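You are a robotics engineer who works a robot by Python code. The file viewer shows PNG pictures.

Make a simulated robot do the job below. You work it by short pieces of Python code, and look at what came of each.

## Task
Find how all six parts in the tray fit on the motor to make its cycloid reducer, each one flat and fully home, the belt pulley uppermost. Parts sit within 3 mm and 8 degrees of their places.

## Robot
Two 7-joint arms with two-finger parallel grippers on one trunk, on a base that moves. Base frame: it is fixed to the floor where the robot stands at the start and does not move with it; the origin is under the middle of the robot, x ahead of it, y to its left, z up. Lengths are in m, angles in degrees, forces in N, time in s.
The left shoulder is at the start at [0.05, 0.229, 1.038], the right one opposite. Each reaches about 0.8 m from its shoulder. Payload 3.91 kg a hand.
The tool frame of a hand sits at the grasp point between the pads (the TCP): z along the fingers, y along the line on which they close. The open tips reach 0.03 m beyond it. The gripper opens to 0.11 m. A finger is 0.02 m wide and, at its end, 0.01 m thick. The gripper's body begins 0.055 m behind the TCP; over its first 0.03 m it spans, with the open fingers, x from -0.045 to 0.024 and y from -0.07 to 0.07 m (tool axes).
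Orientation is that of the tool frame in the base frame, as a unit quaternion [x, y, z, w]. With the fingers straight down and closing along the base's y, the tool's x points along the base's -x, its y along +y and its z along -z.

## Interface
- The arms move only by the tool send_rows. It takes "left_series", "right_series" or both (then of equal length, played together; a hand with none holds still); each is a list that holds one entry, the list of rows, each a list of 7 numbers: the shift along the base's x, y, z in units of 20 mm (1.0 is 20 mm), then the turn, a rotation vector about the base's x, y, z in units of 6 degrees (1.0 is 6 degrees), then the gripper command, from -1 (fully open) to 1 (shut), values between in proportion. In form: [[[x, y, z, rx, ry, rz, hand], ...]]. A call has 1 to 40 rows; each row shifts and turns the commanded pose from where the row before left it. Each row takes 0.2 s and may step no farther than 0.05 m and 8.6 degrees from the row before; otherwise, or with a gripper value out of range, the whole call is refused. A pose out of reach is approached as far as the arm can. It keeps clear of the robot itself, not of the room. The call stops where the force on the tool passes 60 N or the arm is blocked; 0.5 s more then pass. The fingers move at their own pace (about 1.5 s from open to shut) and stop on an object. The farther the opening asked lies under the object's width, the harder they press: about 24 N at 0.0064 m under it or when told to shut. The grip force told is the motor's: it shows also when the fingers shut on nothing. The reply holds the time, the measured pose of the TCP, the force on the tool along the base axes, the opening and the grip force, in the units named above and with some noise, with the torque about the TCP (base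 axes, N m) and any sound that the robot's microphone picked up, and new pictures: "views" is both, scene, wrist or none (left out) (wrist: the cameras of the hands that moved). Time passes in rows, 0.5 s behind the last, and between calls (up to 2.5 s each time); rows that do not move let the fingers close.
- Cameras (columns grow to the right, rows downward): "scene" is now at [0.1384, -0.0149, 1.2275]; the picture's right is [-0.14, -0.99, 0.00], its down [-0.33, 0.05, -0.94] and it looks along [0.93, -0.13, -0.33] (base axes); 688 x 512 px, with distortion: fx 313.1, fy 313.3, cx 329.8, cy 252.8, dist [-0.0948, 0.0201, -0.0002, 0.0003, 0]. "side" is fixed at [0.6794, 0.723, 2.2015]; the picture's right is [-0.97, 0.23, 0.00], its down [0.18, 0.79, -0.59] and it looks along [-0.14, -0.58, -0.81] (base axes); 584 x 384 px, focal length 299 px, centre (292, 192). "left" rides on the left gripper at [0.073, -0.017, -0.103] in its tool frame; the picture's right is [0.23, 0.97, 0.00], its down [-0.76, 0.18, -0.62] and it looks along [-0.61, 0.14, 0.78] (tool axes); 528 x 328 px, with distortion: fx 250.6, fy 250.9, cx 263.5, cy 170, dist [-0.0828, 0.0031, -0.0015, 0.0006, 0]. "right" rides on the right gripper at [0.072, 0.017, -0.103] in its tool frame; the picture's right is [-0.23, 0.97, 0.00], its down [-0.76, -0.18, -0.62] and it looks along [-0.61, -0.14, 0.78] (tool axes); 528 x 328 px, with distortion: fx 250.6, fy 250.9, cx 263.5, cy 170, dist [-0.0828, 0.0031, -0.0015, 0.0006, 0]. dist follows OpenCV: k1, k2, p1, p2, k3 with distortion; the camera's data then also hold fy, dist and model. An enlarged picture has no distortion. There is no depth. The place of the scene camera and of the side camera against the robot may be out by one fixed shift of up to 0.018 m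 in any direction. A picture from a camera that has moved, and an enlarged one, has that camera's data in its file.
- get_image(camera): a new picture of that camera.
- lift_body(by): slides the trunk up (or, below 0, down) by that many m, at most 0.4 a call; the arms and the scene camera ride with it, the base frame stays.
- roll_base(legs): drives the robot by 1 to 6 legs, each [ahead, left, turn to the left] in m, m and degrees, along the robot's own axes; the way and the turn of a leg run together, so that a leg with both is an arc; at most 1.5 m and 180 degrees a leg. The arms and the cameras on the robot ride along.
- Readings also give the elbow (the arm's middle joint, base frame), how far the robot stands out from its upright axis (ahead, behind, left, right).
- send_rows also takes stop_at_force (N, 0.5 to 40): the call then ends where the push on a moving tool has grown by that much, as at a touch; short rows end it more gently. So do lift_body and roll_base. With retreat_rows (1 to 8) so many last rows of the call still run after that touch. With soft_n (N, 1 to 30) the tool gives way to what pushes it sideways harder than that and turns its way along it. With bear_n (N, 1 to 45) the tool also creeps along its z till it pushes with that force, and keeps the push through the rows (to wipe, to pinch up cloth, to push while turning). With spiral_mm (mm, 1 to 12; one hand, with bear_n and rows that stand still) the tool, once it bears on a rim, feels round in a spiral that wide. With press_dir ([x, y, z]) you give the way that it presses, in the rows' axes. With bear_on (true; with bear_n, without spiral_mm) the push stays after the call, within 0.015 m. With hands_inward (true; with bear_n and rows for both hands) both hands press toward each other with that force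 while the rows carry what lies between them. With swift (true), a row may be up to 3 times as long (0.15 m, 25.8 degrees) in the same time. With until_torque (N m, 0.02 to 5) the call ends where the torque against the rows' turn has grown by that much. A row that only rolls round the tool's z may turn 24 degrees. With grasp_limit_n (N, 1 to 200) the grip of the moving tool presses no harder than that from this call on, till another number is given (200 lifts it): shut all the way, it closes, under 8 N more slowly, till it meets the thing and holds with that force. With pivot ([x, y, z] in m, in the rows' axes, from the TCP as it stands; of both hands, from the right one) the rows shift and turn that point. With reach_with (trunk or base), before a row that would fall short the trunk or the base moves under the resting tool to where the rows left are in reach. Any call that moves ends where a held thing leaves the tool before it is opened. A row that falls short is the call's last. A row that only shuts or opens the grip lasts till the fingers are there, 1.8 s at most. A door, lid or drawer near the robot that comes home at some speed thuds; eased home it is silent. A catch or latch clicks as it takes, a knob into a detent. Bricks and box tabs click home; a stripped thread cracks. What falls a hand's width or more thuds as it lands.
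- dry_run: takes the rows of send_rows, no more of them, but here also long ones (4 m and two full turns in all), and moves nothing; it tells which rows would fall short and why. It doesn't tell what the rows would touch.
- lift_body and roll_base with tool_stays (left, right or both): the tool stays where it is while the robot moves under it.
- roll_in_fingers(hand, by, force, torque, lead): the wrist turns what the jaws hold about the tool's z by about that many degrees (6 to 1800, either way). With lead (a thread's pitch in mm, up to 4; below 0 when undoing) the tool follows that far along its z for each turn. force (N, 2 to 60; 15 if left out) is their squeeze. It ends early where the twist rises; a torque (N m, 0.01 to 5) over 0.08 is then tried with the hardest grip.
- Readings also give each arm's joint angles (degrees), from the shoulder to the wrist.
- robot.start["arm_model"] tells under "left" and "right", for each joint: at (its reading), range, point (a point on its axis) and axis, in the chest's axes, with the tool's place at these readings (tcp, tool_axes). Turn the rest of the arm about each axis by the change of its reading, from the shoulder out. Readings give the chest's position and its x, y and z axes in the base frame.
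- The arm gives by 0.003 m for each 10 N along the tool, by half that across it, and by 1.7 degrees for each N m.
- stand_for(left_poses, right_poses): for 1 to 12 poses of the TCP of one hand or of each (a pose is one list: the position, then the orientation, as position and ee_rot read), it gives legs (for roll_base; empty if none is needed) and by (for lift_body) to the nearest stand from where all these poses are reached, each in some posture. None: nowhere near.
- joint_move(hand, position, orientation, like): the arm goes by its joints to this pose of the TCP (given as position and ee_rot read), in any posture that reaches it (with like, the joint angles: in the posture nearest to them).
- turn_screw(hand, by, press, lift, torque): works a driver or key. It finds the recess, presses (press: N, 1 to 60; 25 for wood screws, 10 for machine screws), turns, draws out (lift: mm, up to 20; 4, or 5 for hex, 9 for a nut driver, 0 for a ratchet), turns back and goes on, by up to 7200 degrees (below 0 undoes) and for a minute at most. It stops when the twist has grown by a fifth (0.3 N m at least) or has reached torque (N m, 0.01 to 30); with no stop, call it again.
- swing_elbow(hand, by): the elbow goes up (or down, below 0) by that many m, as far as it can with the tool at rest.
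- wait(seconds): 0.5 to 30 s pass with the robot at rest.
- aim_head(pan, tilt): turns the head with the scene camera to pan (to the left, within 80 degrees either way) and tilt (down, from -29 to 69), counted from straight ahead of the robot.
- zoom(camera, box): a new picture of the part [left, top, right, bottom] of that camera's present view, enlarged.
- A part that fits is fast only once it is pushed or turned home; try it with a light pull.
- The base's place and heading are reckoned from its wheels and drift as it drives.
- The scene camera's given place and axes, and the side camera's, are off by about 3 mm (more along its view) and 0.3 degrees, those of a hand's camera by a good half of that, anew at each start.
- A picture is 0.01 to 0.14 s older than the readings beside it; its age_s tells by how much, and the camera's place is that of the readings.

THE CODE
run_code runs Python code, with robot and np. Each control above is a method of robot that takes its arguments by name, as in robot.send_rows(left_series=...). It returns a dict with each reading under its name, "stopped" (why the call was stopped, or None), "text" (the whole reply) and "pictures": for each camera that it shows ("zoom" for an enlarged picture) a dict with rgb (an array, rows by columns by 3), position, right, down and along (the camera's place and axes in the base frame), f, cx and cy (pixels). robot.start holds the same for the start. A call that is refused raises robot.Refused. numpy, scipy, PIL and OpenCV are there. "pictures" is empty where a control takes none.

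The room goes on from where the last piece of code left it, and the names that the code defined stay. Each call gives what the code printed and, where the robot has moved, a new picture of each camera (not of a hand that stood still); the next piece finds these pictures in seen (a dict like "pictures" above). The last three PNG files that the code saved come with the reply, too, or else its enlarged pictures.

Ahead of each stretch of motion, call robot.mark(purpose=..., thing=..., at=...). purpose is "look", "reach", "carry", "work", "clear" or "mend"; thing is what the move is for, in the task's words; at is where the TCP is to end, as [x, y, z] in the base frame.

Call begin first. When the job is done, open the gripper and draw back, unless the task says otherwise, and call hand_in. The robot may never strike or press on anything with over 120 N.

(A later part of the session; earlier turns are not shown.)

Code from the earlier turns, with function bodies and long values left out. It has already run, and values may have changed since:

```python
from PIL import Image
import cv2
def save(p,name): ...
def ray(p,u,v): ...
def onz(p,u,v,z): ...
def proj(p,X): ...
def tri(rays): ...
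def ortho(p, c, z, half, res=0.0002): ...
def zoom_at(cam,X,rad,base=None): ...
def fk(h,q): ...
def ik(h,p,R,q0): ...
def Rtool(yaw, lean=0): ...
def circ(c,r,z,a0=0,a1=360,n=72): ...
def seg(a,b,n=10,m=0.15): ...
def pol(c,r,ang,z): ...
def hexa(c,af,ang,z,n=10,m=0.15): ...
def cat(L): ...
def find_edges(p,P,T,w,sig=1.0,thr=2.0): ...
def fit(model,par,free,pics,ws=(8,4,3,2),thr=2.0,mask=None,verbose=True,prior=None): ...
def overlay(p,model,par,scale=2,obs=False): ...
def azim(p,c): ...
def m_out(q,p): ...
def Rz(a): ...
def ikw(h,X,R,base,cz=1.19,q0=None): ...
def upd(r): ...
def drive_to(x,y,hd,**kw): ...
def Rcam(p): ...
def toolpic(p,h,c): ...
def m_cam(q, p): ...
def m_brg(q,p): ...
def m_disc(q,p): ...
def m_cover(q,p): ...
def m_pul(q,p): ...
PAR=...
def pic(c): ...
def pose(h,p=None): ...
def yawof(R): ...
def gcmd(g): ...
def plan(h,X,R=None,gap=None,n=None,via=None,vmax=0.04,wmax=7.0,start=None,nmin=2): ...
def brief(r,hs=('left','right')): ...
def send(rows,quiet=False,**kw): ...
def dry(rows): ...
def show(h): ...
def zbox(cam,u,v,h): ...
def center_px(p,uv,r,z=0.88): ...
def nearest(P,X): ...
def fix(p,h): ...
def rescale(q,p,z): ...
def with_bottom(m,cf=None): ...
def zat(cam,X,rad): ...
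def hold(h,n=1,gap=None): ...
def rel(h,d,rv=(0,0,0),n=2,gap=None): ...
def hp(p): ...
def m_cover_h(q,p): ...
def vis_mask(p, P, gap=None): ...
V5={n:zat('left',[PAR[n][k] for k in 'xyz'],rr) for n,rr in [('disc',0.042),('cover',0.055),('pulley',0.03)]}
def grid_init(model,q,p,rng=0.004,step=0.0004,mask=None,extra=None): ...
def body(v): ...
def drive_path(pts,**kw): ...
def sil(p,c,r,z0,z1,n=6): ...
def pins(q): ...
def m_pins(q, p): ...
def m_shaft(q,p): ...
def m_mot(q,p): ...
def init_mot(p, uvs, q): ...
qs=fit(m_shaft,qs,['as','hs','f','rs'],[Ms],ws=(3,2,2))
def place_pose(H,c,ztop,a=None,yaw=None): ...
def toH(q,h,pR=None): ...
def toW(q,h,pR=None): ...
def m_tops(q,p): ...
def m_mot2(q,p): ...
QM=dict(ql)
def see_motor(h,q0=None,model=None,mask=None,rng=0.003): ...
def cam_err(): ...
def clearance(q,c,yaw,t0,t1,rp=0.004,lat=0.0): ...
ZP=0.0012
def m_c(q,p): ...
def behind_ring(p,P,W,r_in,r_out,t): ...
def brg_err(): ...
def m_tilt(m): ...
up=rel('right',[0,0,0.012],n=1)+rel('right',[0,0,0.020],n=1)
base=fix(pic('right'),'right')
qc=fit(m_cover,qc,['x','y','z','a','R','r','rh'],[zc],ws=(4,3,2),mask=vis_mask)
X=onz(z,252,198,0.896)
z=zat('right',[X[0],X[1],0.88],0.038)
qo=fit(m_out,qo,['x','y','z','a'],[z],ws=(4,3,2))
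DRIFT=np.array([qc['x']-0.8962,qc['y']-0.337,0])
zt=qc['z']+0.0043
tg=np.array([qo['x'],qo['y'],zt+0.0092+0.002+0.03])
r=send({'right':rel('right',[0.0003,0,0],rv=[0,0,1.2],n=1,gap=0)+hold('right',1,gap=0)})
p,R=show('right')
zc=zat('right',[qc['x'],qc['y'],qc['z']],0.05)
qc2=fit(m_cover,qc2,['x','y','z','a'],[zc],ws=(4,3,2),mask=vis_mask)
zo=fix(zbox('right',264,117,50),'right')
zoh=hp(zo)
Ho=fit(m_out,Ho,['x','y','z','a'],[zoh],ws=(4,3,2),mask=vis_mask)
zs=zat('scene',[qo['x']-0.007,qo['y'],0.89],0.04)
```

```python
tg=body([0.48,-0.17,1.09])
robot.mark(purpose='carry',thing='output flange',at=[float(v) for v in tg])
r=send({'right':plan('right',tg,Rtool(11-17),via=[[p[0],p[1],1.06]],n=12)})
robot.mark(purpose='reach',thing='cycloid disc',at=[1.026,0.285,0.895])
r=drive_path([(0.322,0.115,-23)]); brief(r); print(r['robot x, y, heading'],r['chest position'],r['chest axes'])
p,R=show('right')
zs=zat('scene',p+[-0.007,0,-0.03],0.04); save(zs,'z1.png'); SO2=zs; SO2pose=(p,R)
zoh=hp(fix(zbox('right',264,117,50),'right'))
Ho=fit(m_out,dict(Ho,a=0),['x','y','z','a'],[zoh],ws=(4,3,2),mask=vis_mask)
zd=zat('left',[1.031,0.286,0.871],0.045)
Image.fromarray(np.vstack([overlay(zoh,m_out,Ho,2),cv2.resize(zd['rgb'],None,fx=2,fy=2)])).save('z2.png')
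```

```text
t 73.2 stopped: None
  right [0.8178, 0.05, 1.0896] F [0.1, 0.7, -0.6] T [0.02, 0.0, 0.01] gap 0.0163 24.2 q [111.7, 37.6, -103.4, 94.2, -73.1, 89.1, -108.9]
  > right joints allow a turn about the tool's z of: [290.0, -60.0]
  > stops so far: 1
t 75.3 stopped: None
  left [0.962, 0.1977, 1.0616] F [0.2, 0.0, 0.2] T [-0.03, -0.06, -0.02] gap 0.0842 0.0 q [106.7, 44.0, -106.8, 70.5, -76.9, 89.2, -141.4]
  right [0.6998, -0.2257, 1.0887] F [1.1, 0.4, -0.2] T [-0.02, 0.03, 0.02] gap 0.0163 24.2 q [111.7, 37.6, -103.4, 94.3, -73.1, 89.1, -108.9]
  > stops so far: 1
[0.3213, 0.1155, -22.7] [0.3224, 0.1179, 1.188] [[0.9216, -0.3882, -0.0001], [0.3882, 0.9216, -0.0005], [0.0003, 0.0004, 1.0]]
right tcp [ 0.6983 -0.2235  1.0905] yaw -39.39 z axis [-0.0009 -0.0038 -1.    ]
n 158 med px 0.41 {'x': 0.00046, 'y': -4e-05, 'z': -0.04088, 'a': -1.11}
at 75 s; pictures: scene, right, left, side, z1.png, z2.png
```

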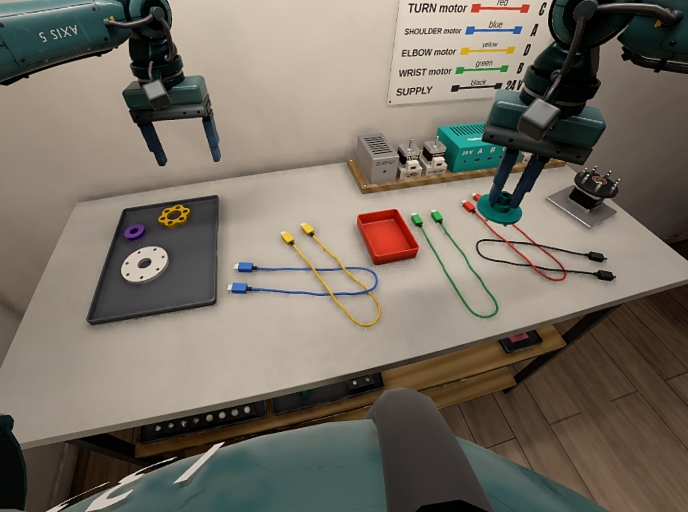

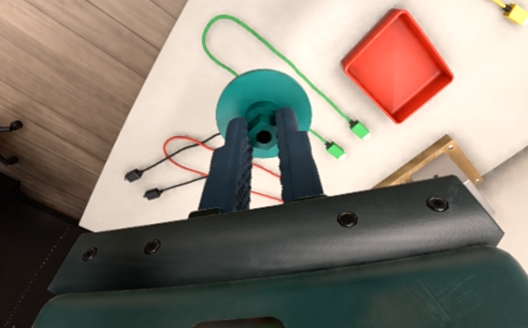

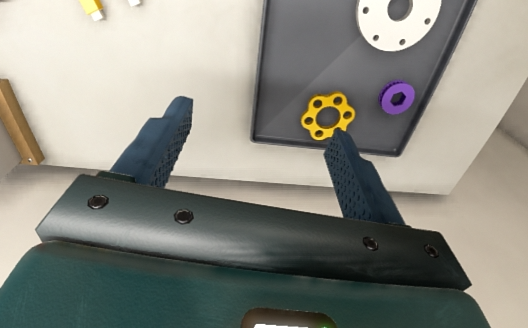

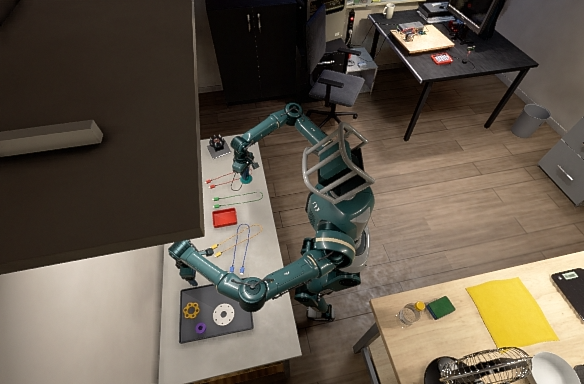

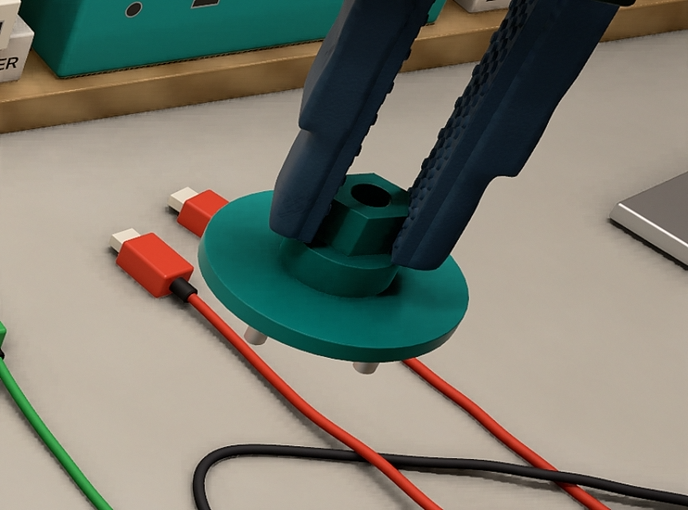

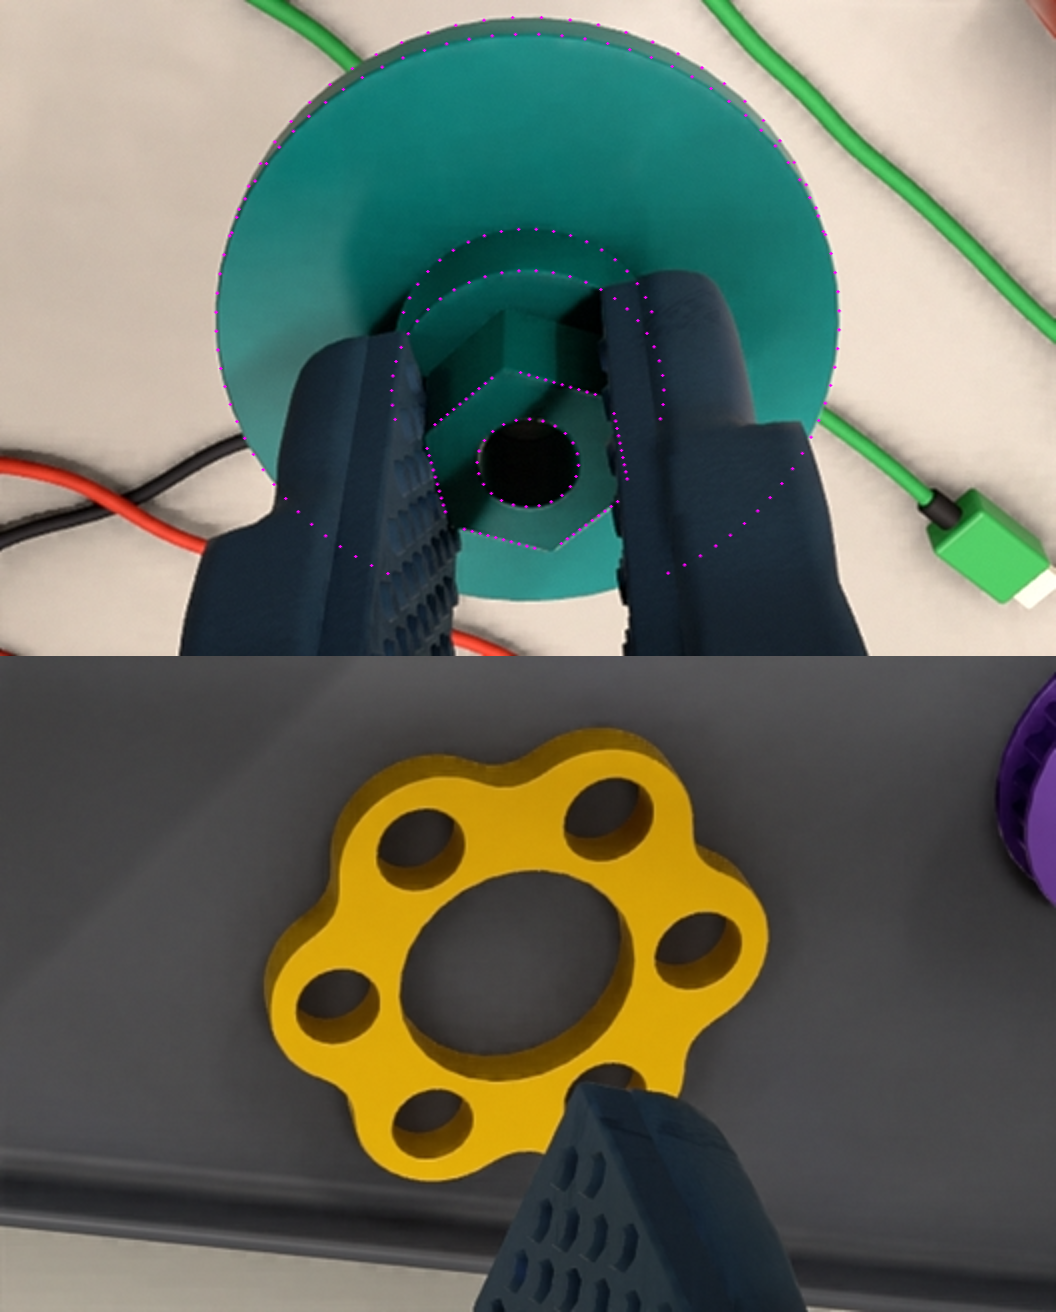

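```python
def cyc(q,n=180):
    t=np.linspace(0,2*np.pi,n,endpoint=False)
    w=0.036*np.exp(1j*t)+q['e']*np.exp(7j*t); dw=1j*(0.036*np.exp(1j*t)+7*q['e']*np.exp(7j*t)); dw/=abs(dw)
    w=w+1j*dw*q['ro']; rot=np.exp(1j*np.radians(q['a']+q.get('ad',0))); w=w*rot; dw=dw*rot
    return np.stack([q['x']+w.real,q['y']+w.imag,np.full(n,q['z'])],-1),np.stack([dw.real,dw.imag,0*t],-1)
def m_disc2(q,p): return cat([m_disc(q,p),cyc(q)])
X=onz(zd,258,159.5,0.870)
qd=grid_init(m_disc,dict(V5['disc']['fit'],x=X[0],y=X[1],z=0.870,e=0.003,ro=0.0044,ad=0),zd,0.002,0.0002,vis_mask)
qd=fit(m_disc2,qd,['x','y','z','a','r','rh','e','ro','ad'],[zd],ws=(4,3,2),mask=vis_mask)
Image.fromarray(overlay(zd,m_disc2,qd,2)).save('z2.png')
def m_outp(q,p):
    c=(q['x'],q['y']); z=q['z']; az=azim(p,c)
    L=[circ(c,q['R'],z,az-115,az+115,80),circ(c,q['R'],z-q['t'],az-70,az+70,40),circ(c,q['rb'],z+q['hx'],n=24)]
    for k in range(6):
        a=q['a']+30+60*k
        if abs((a-az+180)%360-180)<50:
            cp=pol(c,0.025,a,z); L.append(circ(cp,q['rp'],z-q['L'],az-88,az+88,24))
    return cat(L)
X=onz(SO2,371,196,SO2pose[0][2]+0.009-0.02)
q_=dict(toW(dict(Ho,a=0),'right',SO2pose),x=X[0],y=X[1],z=X[2]-Ho['hx'],rp=0.0025,L=0.012); print(q_['a'])
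q_=fit(m_outp,q_,['x','y','z','t'],[SO2],ws=(8,5,3))
q_=fit(m_outp,q_,['x','y','z','t','a','rp','L'],[SO2],ws=(5,3,2))
Image.fromarray(overlay(SO2,m_outp,q_,3)[400:1200,500:1500]).save('z1.png')
yawD=qd['a']+30
tgD=np.array([qd['x'],qd['y'],qd['z']+0.0245])-Rz(yawD)@[0.0053,0,0]; print(tgD,yawD)
rows={'left':plan('left',tgD+[0,0,0.02],Rtool(yawD),gap=0.081,via=[tgD+[-0.005,-0.005,0.11]],n=10)}
dry({'left':rows['left']+rel('left',[0,0,-0.02],n=1)}); print(ikw('left',tgD,Rtool(yawD),(0.3224,0.118,-22.8),q0=r['left_joint angles']))
```

```text
n 331 med px 0.10 {'x': 1.02878, 'y': 0.28531, 'z': 0.87128, 'a': -15.95, 'r': 0.01624, 'rh': 0.00587, 'e': 0.00296, 'ro': 0.00446, 'ad': -0.03}
-39.39373435177096
n 172 med px 0.31 {'x': 0.69214, 'y': -0.22551, 'z': 1.05837, 't': 0.00444}
n 184 med px 0.19 {'x': 0.69211, 'y': -0.22548, 'z': 1.05838, 't': 0.00442, 'a': -39.35, 'rp': 0.00236, 'L': 0.01103}
[1.0236 0.284  0.8958] 14.051284786264134
dry: every row is in reach
(array([  86.7226,   41.6667, -109.2389,   46.3795,  -76.6494,   72.924 ,
       -140.026 ]), np.float64(6.190979584546079e-08), np.float64(4.206582155770846e-05), array([0.7559, 0.3924, 1.1695]))
at 75 s; pictures: scene, side, z2.png, z1.png
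```

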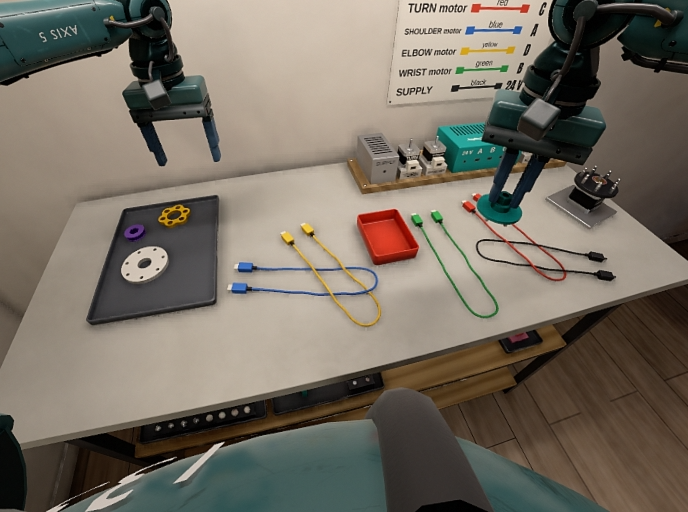

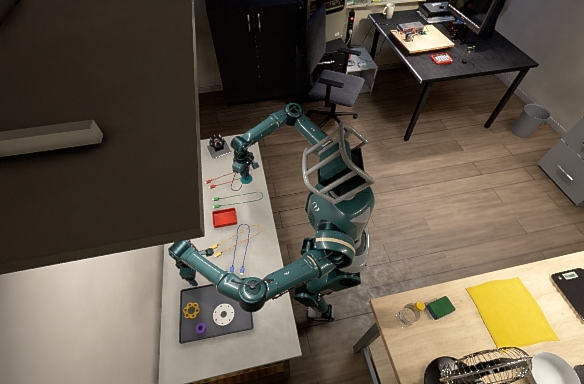

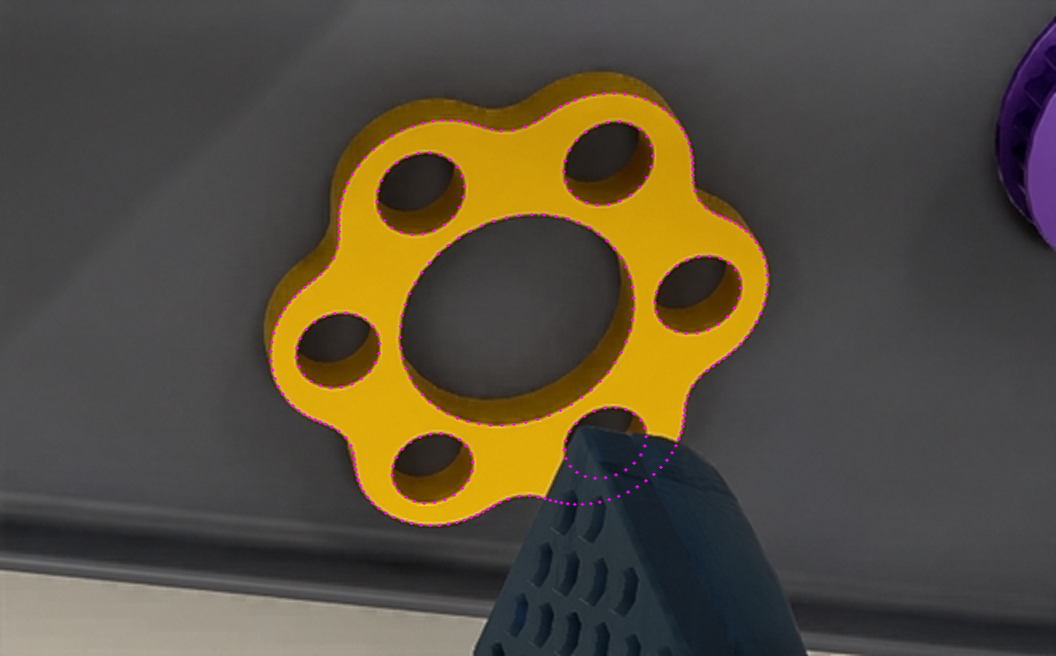

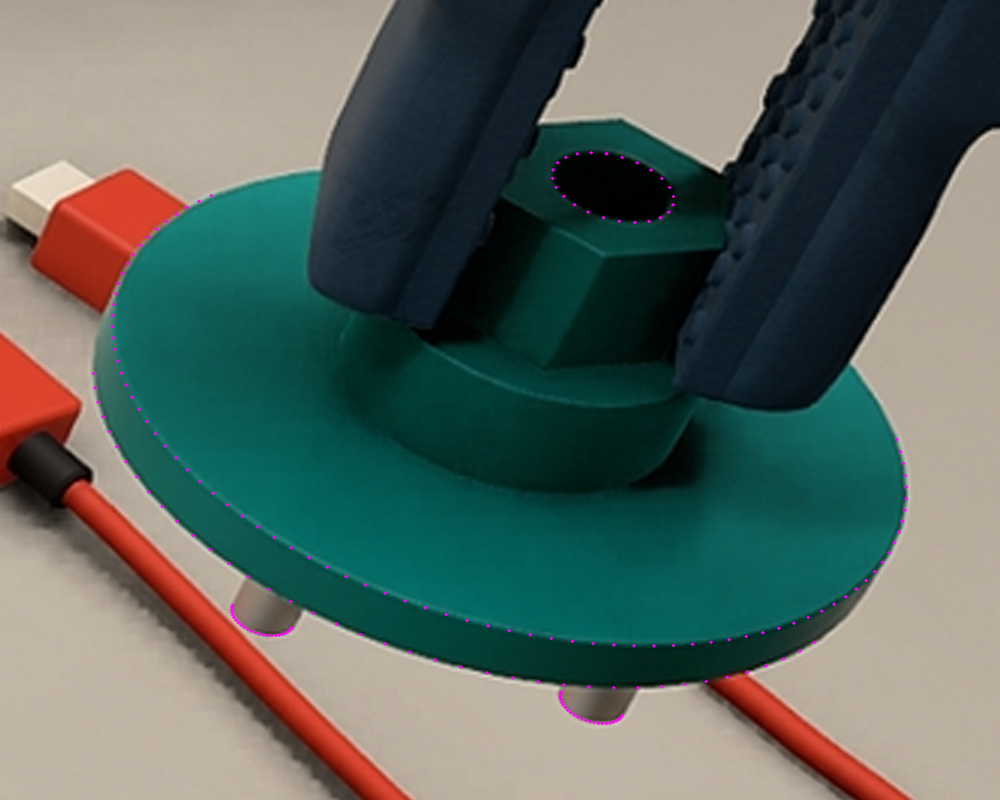

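```python
robot.mark(purpose='reach',thing='cycloid disc',at=[float(v) for v in tgD])
r=send({'left':plan('left',tgD+[0,0,0.002],Rtool(yawD),gap=0.081,via=[tgD+[-0.005,-0.005,0.12],tgD+[0,0,0.07]],n=11)+hold('left',1,0.081)}); p,R=show('left')
def disc_in_hand(H,rng=0.003,tilt=False):
    z=hp(fix(zbox('left',263,137,62),'left'))
    H=grid_init(m_disc2,H,z,rng,0.0002,vis_mask)
    H=fit(m_tilt(m_disc2),dict(H,ax=H.get('ax',0),ay=H.get('ay',0)),['x','y','z','a','ax','ay'],[z],ws=(5,3,2),mask=vis_mask)
    return H,z
Hd,z=disc_in_hand(toH(qd,'left'))
Image.fromarray(overlay(z,m_tilt(m_disc2),Hd,2)).save('z1.png')
```

```text
t 77.9 stopped: None
  left [1.0239, 0.2844, 0.8954] F [0.0, 0.3, -0.1] T [0.01, 0.04, -0.02] gap 0.0812 0.0 q [86.2, 41.8, -107.4, 46.2, -78.1, 73.8, -139.9]
  > left joints allow a turn about the tool's z of: [30.0, -320.0]
  > stops so far: 1
left tcp [1.0247 0.285  0.8945] yaw 14.10 z axis [ 0.0006  0.0016 -1.    ]
n 384 med px 0.14 {'x': 0.00596, 'y': 0.00065, 'z': -0.02509, 'a': -30.02, 'ax': -0.23, 'ay': 0.2}
at 78 s; pictures: scene, left, side, z1.png
```

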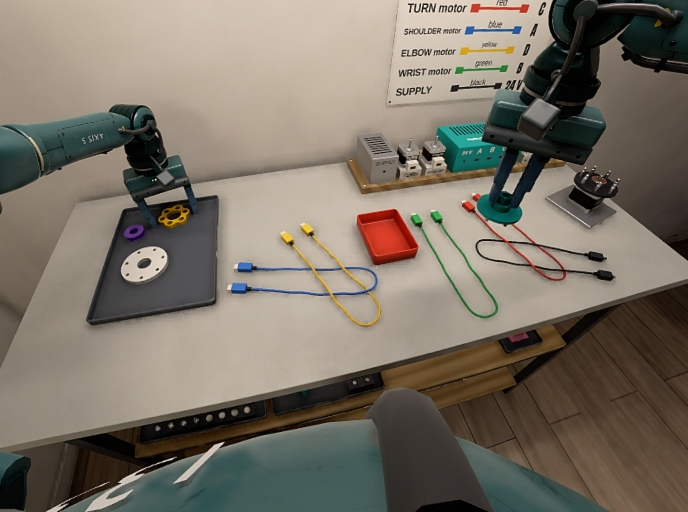

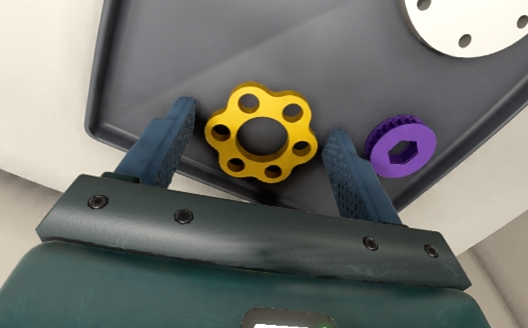

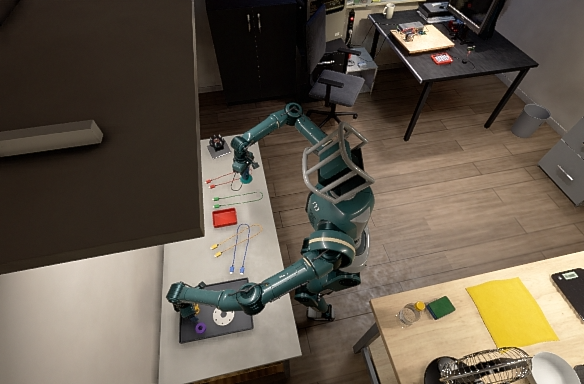

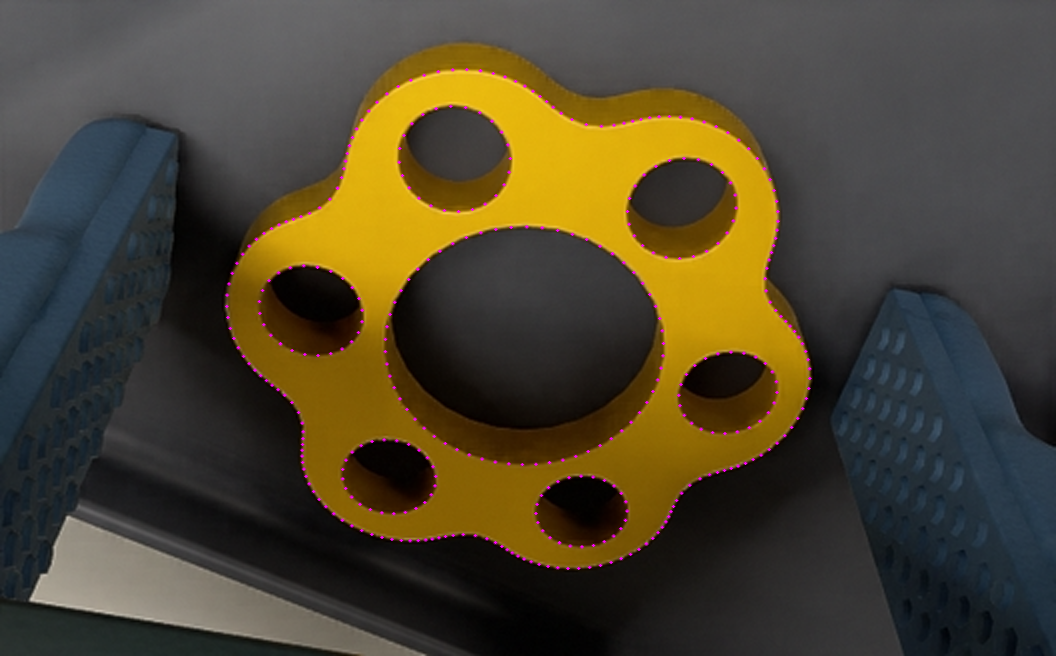

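```python
d=Rz(yawD)@np.array([0.0008,0.0007,-0.0009])
r=send({'left':rel('left',d,n=1,gap=0.075)+hold('left',1,gap=0)}); p,R=show('left')
Hd,z=disc_in_hand(dict(Hd,y=0,z=-0.0243),0.0015)
Image.fromarray(overlay(z,m_tilt(m_disc2),Hd,2)).save('z1.png')
zp=fix(zbox('left',402,147,38),'left'); X=onz(fix(pic('left'),'left'),403,151,p[2]+Hd['z']+0.006)
qp=grid_init(m_pul,dict(PAR['pulley'],x=X[0],y=X[1],z=X[2]),zp,0.002,0.0002); qp=fit(m_pul,qp,['x','y','z','a','w'],[zp],ws=(4,3,2),mask=vis_mask); print(qp['z']-p[2]-Hd['z'])
Image.fromarray(overlay(zp,m_pul,qp,2)).save('z2.png')
tg=body([0.533,0.10,1.05])
rows={'left':plan('left',tg,Rtool(103.2-22.8),via=[[p[0],p[1],1.03]],n=14)}
for i,f_ in enumerate([0,0.5]): 
    extra=rows['left'][i][5]*(1-f_); rows['left'][i][5]*=f_
    for j in range(10,14): rows['left'][j][5]+=extra/4
dry(rows);
```

```text
t 79.1 stopped: None
  left [1.0246, 0.2854, 0.8971] F [0.0, -0.5, 0.1] T [0.06, 0.01, 0.0] gap 0.068 23.9 q [86.2, 41.8, -107.4, 45.9, -78.1, 73.9, -140.1]
  > left joints allow a turn about the tool's z of: [30.0, -320.0]
  > stops so far: 1
left tcp [1.0235 0.2837 0.8967] yaw 14.20 z axis [ 0.0004  0.0026 -1.    ]
n 367 med px 0.13 {'x': 0.00568, 'y': -6e-05, 'z': -0.02543, 'a': -30.06, 'ax': -0.23, 'ay': 0.17}
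n 131 med px 0.16 {'x': 0.99326, 'y': 0.36497, 'z': 0.87585, 'a': -5.39, 'w': 0.01768}
0.004564899791400057
dry: every row is in reach
at 79 s; pictures: scene, left, side, z1.png, z2.png
```

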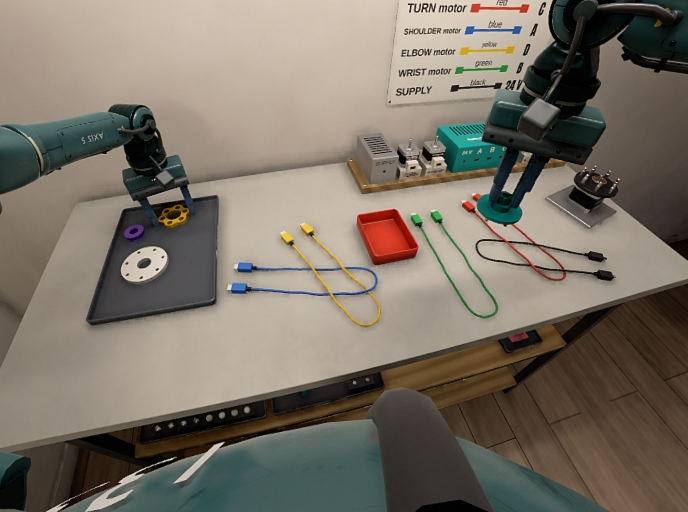

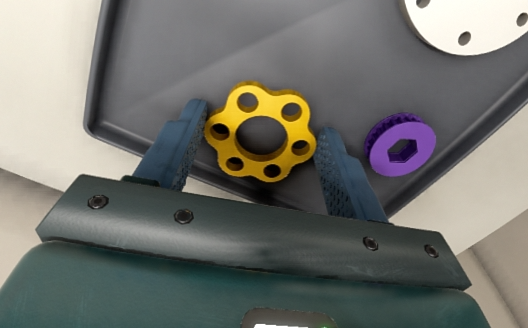

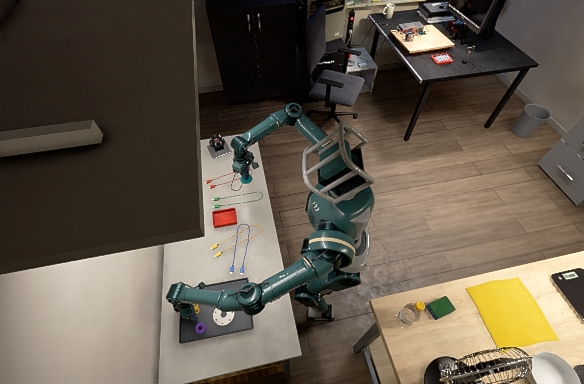

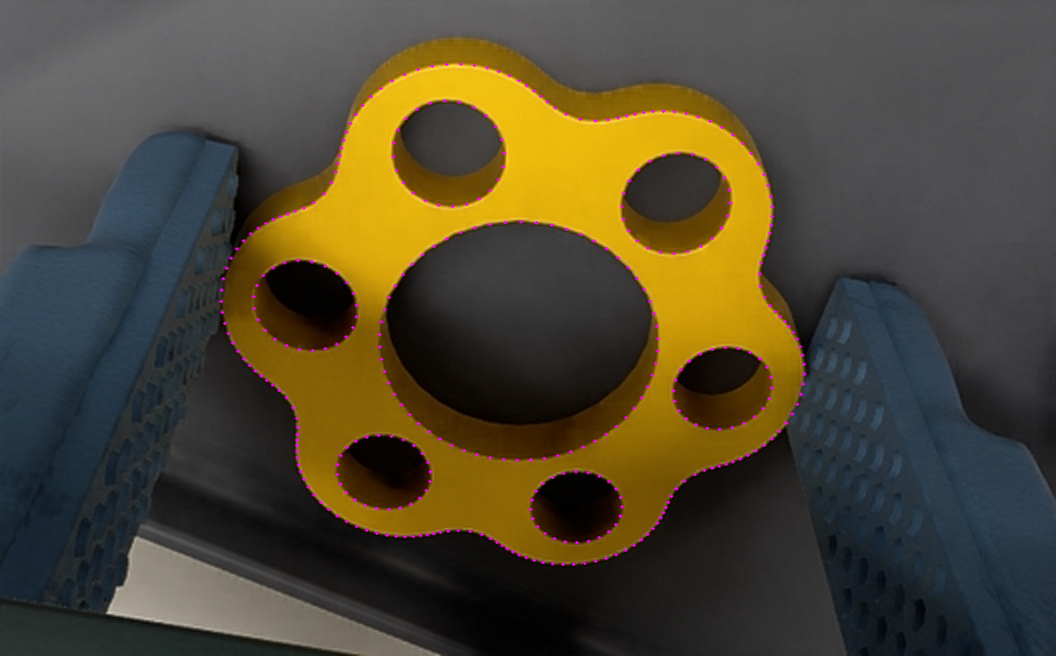

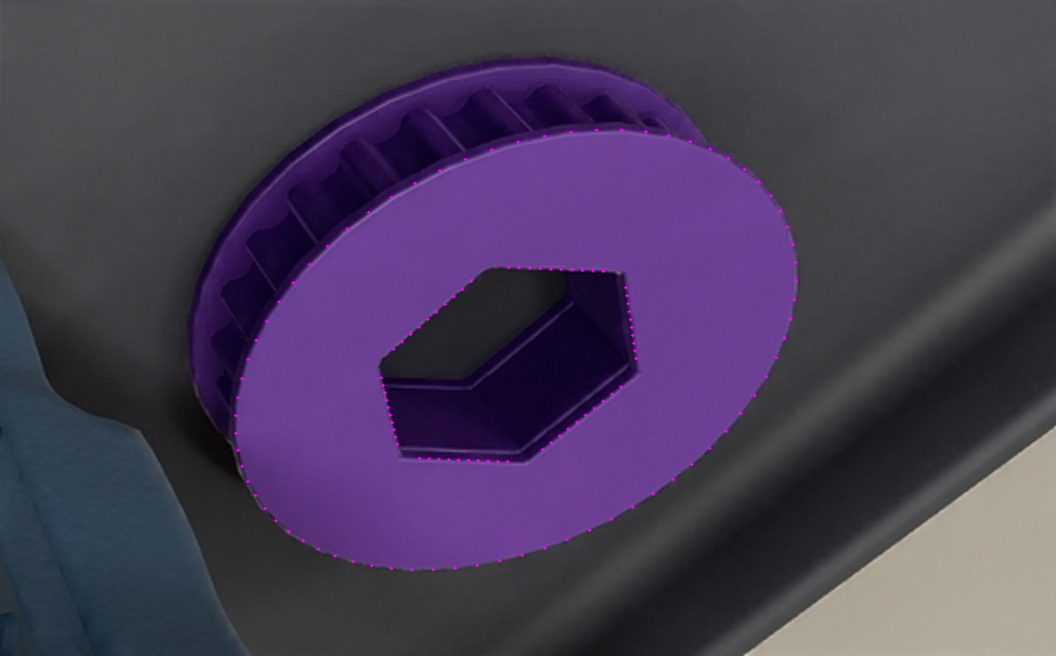

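```python
robot.mark(purpose='carry',thing='cycloid disc and output flange to the motor',at=[0.834,-0.659,0.965])
r=send(rows)
assert r['stopped'] is None and r['left_finger_gap']>0.06
Hd,z=disc_in_hand(Hd,0.001)
r=drive_path([(0.30,-0.745,0)]); brief(r); print(r['robot x, y, heading'],r['chest position'],r['chest axes'])
p,R=show('left'); Hd,z=disc_in_hand(Hd,0.001)
Ms=zat('scene',[qs['x'],qs['y'],qs['z']+.01],0.06); save(Ms,'z1.png')
Ml=zat('left',[QM['x'],QM['y'],QM['z']+.012],0.065); Image.fromarray(cv2.resize(Ml['rgb'],None,fx=2,fy=2)).save('z2.png')
```

```text
t 82.4 stopped: None
  left [0.8522, 0.0042, 1.0504] F [0.3, 0.2, 0.7] T [0.03, -0.01, 0.02] gap 0.068 24.1 q [107.8, 21.3, -108.5, 76.9, -71.0, 82.5, -25.3]
  > left joints allow a turn about the tool's z of: [150.0, -210.0]
  > stops so far: 1
n 364 med px 0.20 {'x': 0.00554, 'y': -9e-05, 'z': -0.02538, 'a': -30.08, 'ax': -0.2, 'ay': 0.5}
t 90.2 stopped: None
  left [0.8289, -0.6525, 1.0497] F [0.9, -0.2, -0.1] T [-0.05, 0.0, -0.03] gap 0.068 23.8 q [107.7, 21.4, -108.5, 76.9, -71.0, 82.5, -25.4]
  right [0.7721, -0.9234, 1.0906] F [0.2, -0.5, -0.6] T [-0.02, 0.0, -0.01] gap 0.0163 24.0 q [111.7, 37.6, -103.3, 94.3, -73.0, 89.2, -108.9]
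  > stops so far: 1
[0.2924, -0.7446, -0.5] [0.2936, -0.7476, 1.1862] [[0.9999, -0.0123, 0.0002], [0.0123, 0.9999, -0.0004], [-0.0002, 0.0004, 1.0]]
left tcp [ 0.8288 -0.6528  1.0468] yaw 102.30 z axis [ 0.001  -0.0032 -1.    ]
n 365 med px 0.32 {'x': 0.00571, 'y': -6e-05, 'z': -0.02539, 'a': -30.11, 'ax': -0.41, 'ay': 0.68}
at 90 s; pictures: scene, right, left, side, z1.png, z2.png
```

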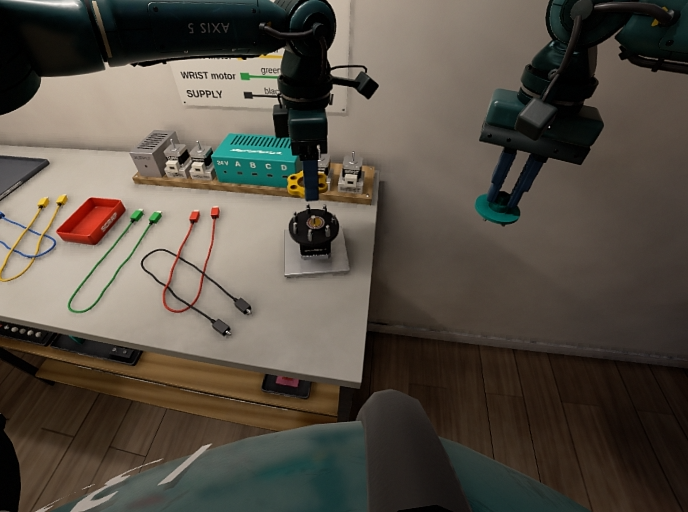

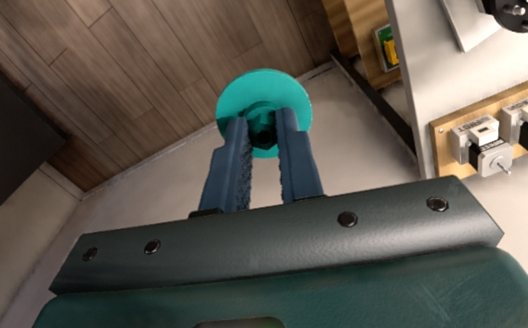

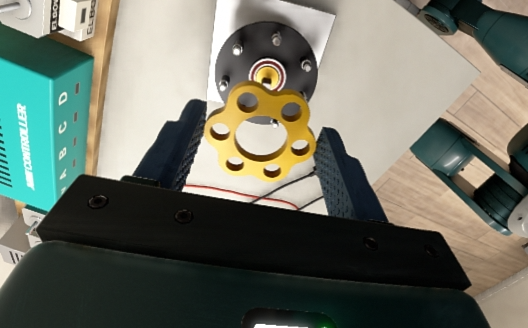

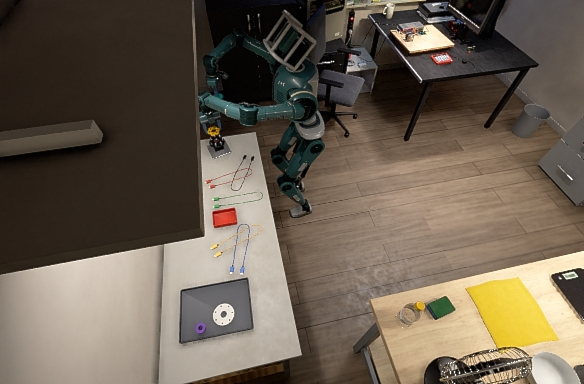

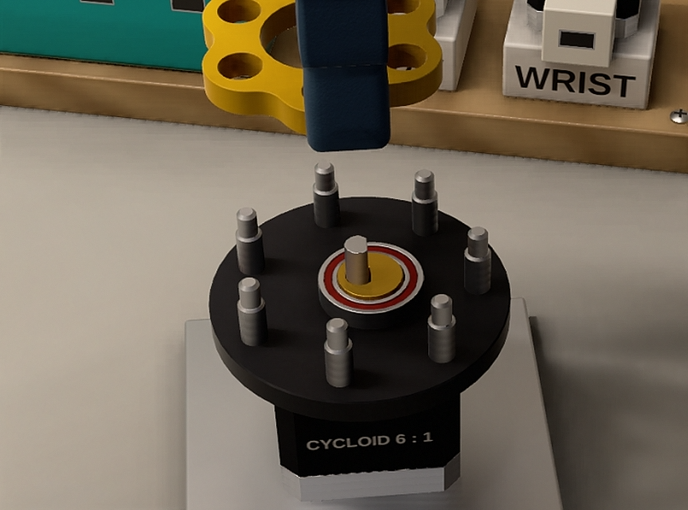

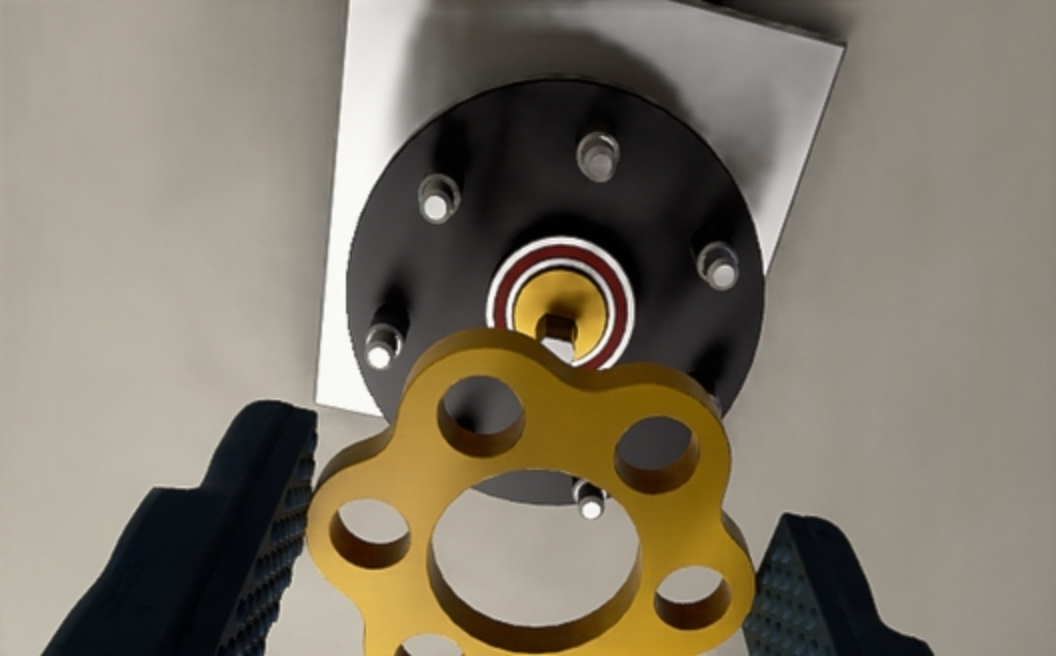

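```python
def hidden_by(p,P,W,inside,t):
    o=np.array(p['position']); hid=np.zeros(len(P),bool)
    for zz in np.linspace(W['z']-t,W['z'],5):
        s=(zz-o[2])/(P[:,2]-o[2]); X=o+(P-o)*s[:,None]; hid|=inside(X)&(s<1)
    return hid
def in_disc(W,m=0.0006):
    C=(cyc(W)[0][:,:2]*1000).astype(np.float32)
    def f(X):
        ins=np.array([cv2.pointPolygonTest(C,(float(x*1000),float(y*1000)),True)>-m*1000 for x,y in X[:,:2]])
        ins&=np.hypot(X[:,0]-W['x'],X[:,1]-W['y'])>W['r']-m
        for k in range(6):
            c=pol((W['x'],W['y']),W['P'],W['a']+60*k,0); ins&=np.hypot(X[:,0]-c[0],X[:,1]-c[1])>W['rh']-m
        return ins
    return f
def disc_err(rng=0.003):
    global Hd,QM
    z0=hp(fix(zbox('left',263,137,62),'left'))
    Hd=fit(m_tilt(m_disc2),Hd,['x','y','z','a','ax','ay'],[z0],ws=(4,3,2),mask=vis_mask)
    W=toW(Hd,'left'); ins=in_disc(W); mk=lambda p,P: vis_mask(p,P)&~hidden_by(p,P,W,ins,0.007)
    q,z=see_motor('left',QM,mask=mk,rng=rng); QM=q
    ap=q['a']-360/7; c=pol((q['x'],q['y']),0.00295,ap,0)
    e=np.array([W['x']-c[0],W['y']-c[1],W['z']-0.007-q['z']-ZP]); ea=(W['a']-(ap+30)+30)%60-30
    C=cyc(W,720)[0]; print('err mm',e*1000,'angle %.2f'%ea,'pin gaps',[round(1000*(np.hypot(*(C-P)[:,:2].T).min()-0.004),2) for P in pins(q)])
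    Image.fromarray(overlay(z,lambda q_,p:cat([m_mot2(q,p),m_disc2(W,p)]),q,2.5)).save('z1.png')
    return e,ea
c=onz(Ml,278,144,QM['z']); QM=dict(QM,x=c[0],y=c[1])
QM=init_mot(Ml,[(300,81.5),(361.5,137),(217,102.5),(189,177),(295,254)],dict(QM,h2=QM['h3']))|dict(h2=QM['h2']); print(QM['a'])
if QM['a']>0: QM['a']-=360/7
e,ea=disc_err(0.0015)
p,R=pose('left')
assert np.hypot(e[0],e[1])<0.02 and abs(ea)<3
tg=p+[-e[0],-e[1],0.025-e[2]]
robot.mark(purpose='carry',thing='cycloid disc onto the bearing, between the ring pins',at=[float(tg[0]),float(tg[1]),float(tg[2]-0.025)])
r=send({'left':plan('left',tg,Rz(-ea)@R,via=[tg+[0,0,0.03]],n=6)+hold('left',1)}); show('left')
e,ea=disc_err()
```

```text
25.547872076943435
n 366 med px 0.33 {'x': 0.00572, 'y': -6e-05, 'z': -0.0254, 'a': -30.11, 'ax': -0.4, 'ay': 0.68}
n 227 med px 0.17 {'x': 0.82699, 'y': -0.65459, 'z': 0.92702, 'a': -25.72}
err mm [-0.0186 10.2167 86.1181] angle -0.66 pin gaps [np.float64(1.71), np.float64(-2.41), np.float64(1.67), np.float64(-0.91), np.float64(-1.13), np.float64(5.29), np.float64(9.06)]
t 91.7 stopped: None
  left [0.829, -0.664, 0.9895] F [0.7, 0.0, -0.3] T [0.03, -0.02, -0.03] gap 0.068 24.0 q [101.9, 19.6, -110.6, 76.7, -74.8, 76.7, -23.1]
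  > left joints allow a turn about the tool's z of: [150.0, -210.0]
  > stops so far: 1
left tcp [ 0.8297 -0.6628  0.9878] yaw 102.80 z axis [-0.0009 -0.0006 -1.    ]
n 361 med px 0.25 {'x': 0.00578, 'y': -7e-05, 'z': -0.02551, 'a': -30.1, 'ax': -0.26, 'ay': 0.56}
n 146 med px 0.20 {'x': 0.82801, 'y': -0.65326, 'z': 0.92926, 'a': -25.87}
err mm [-0.2039 -0.9915 24.82  ] angle -0.01 pin gaps [np.float64(0.84), np.float64(1.38), np.float64(1.46), np.float64(1.23), np.float64(0.73), np.float64(-0.01), np.float64(-0.48)]
at 92 s; pictures: scene, left, side, z1.png
```

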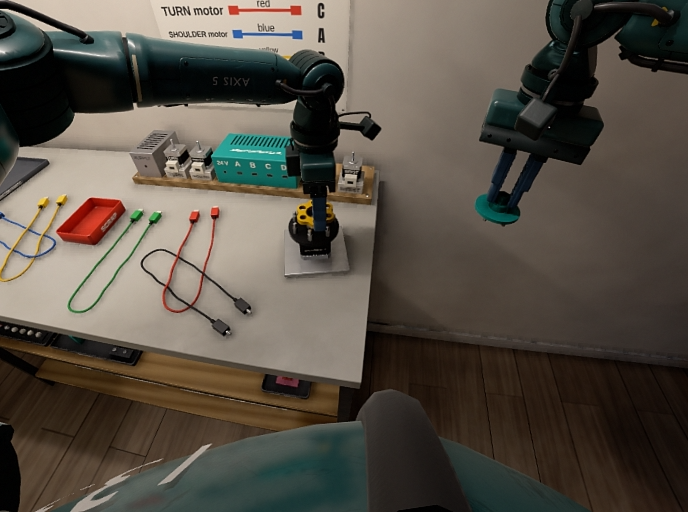

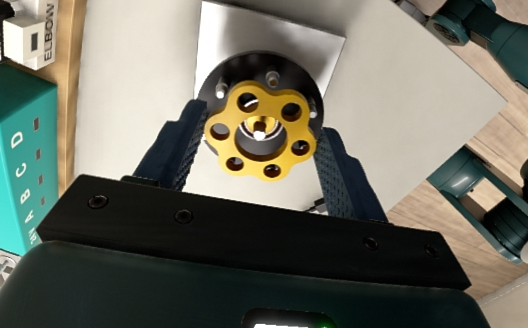

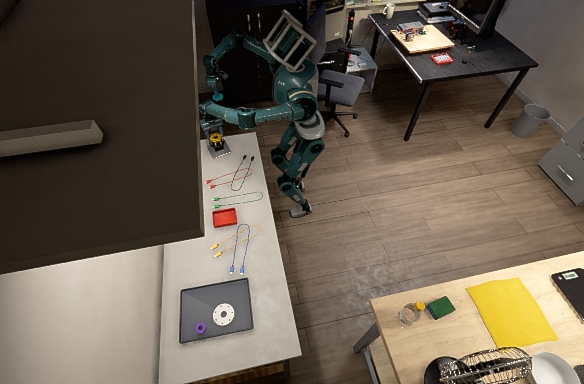

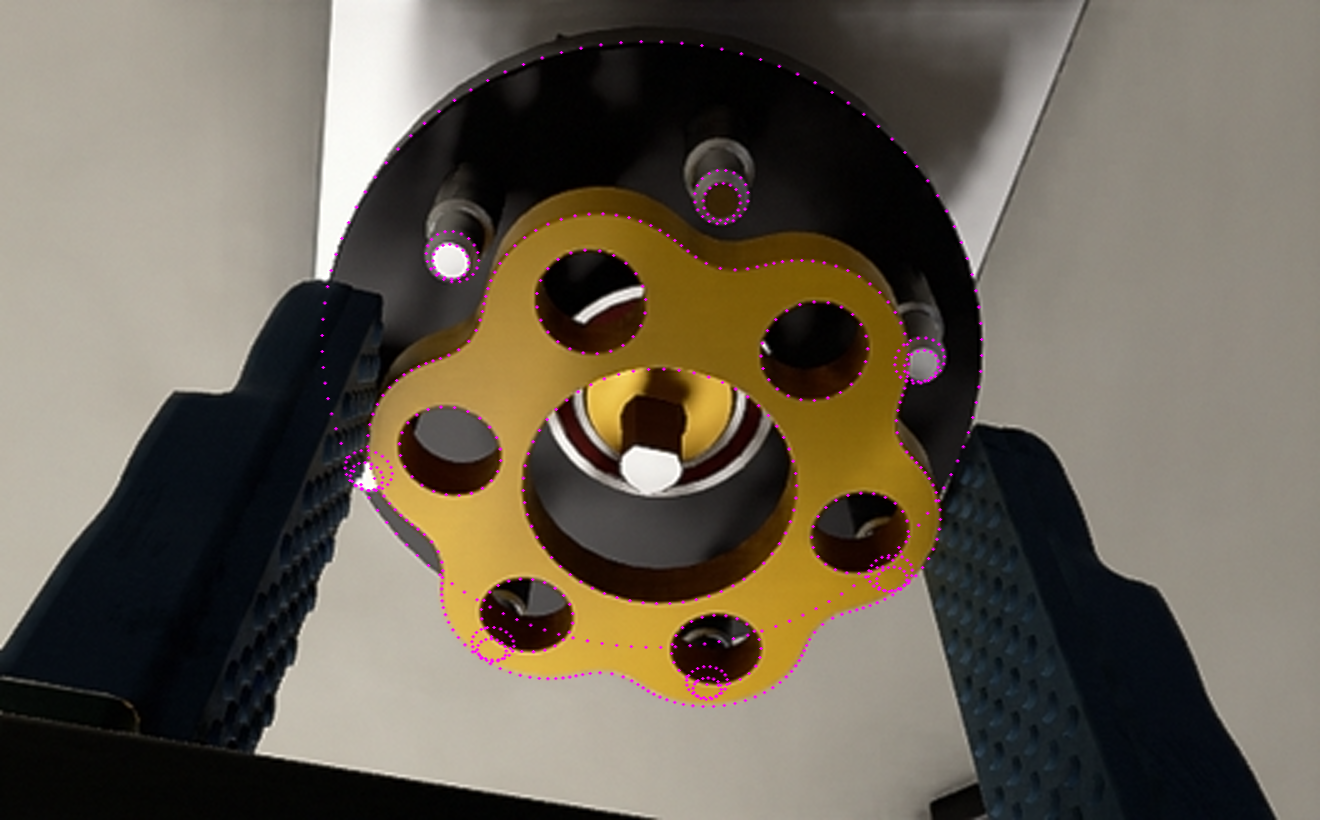

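```python
rows=rel('left',[0.0002,0.0011,-0.001],n=1)+rel('left',[0,0,0.0155-e[2]+0.001],n=3)+hold('left')
r=send({'left':rows},stop_at_force=3)
e,ea=disc_err()
```

```text
t 92.9 stopped: None
  left [0.8297, -0.663, 0.979] F [0.5, -0.7, -0.6] T [0.02, 0.02, -0.02] gap 0.068 24.0 q [100.9, 19.7, -111.0, 76.8, -75.5, 75.8, -23.1]
  > left joints allow a turn about the tool's z of: [150.0, -210.0]
  > stops so far: 1
n 363 med px 0.23 {'x': 0.00578, 'y': -6e-05, 'z': -0.02552, 'a': -30.09, 'ax': -0.23, 'ay': 0.47}
n 244 med px 0.27 {'x': 0.82648, 'y': -0.65412, 'z': 0.92892, 'a': -25.83}
err mm [ 0.0388  0.4288 15.1986] angle -0.06 pin gaps [np.float64(0.39), np.float64(0.12), np.float64(0.03), np.float64(0.09), np.float64(0.28), np.float64(0.59), np.float64(0.89)]
at 93 s; pictures: scene, left, side, z1.png
```

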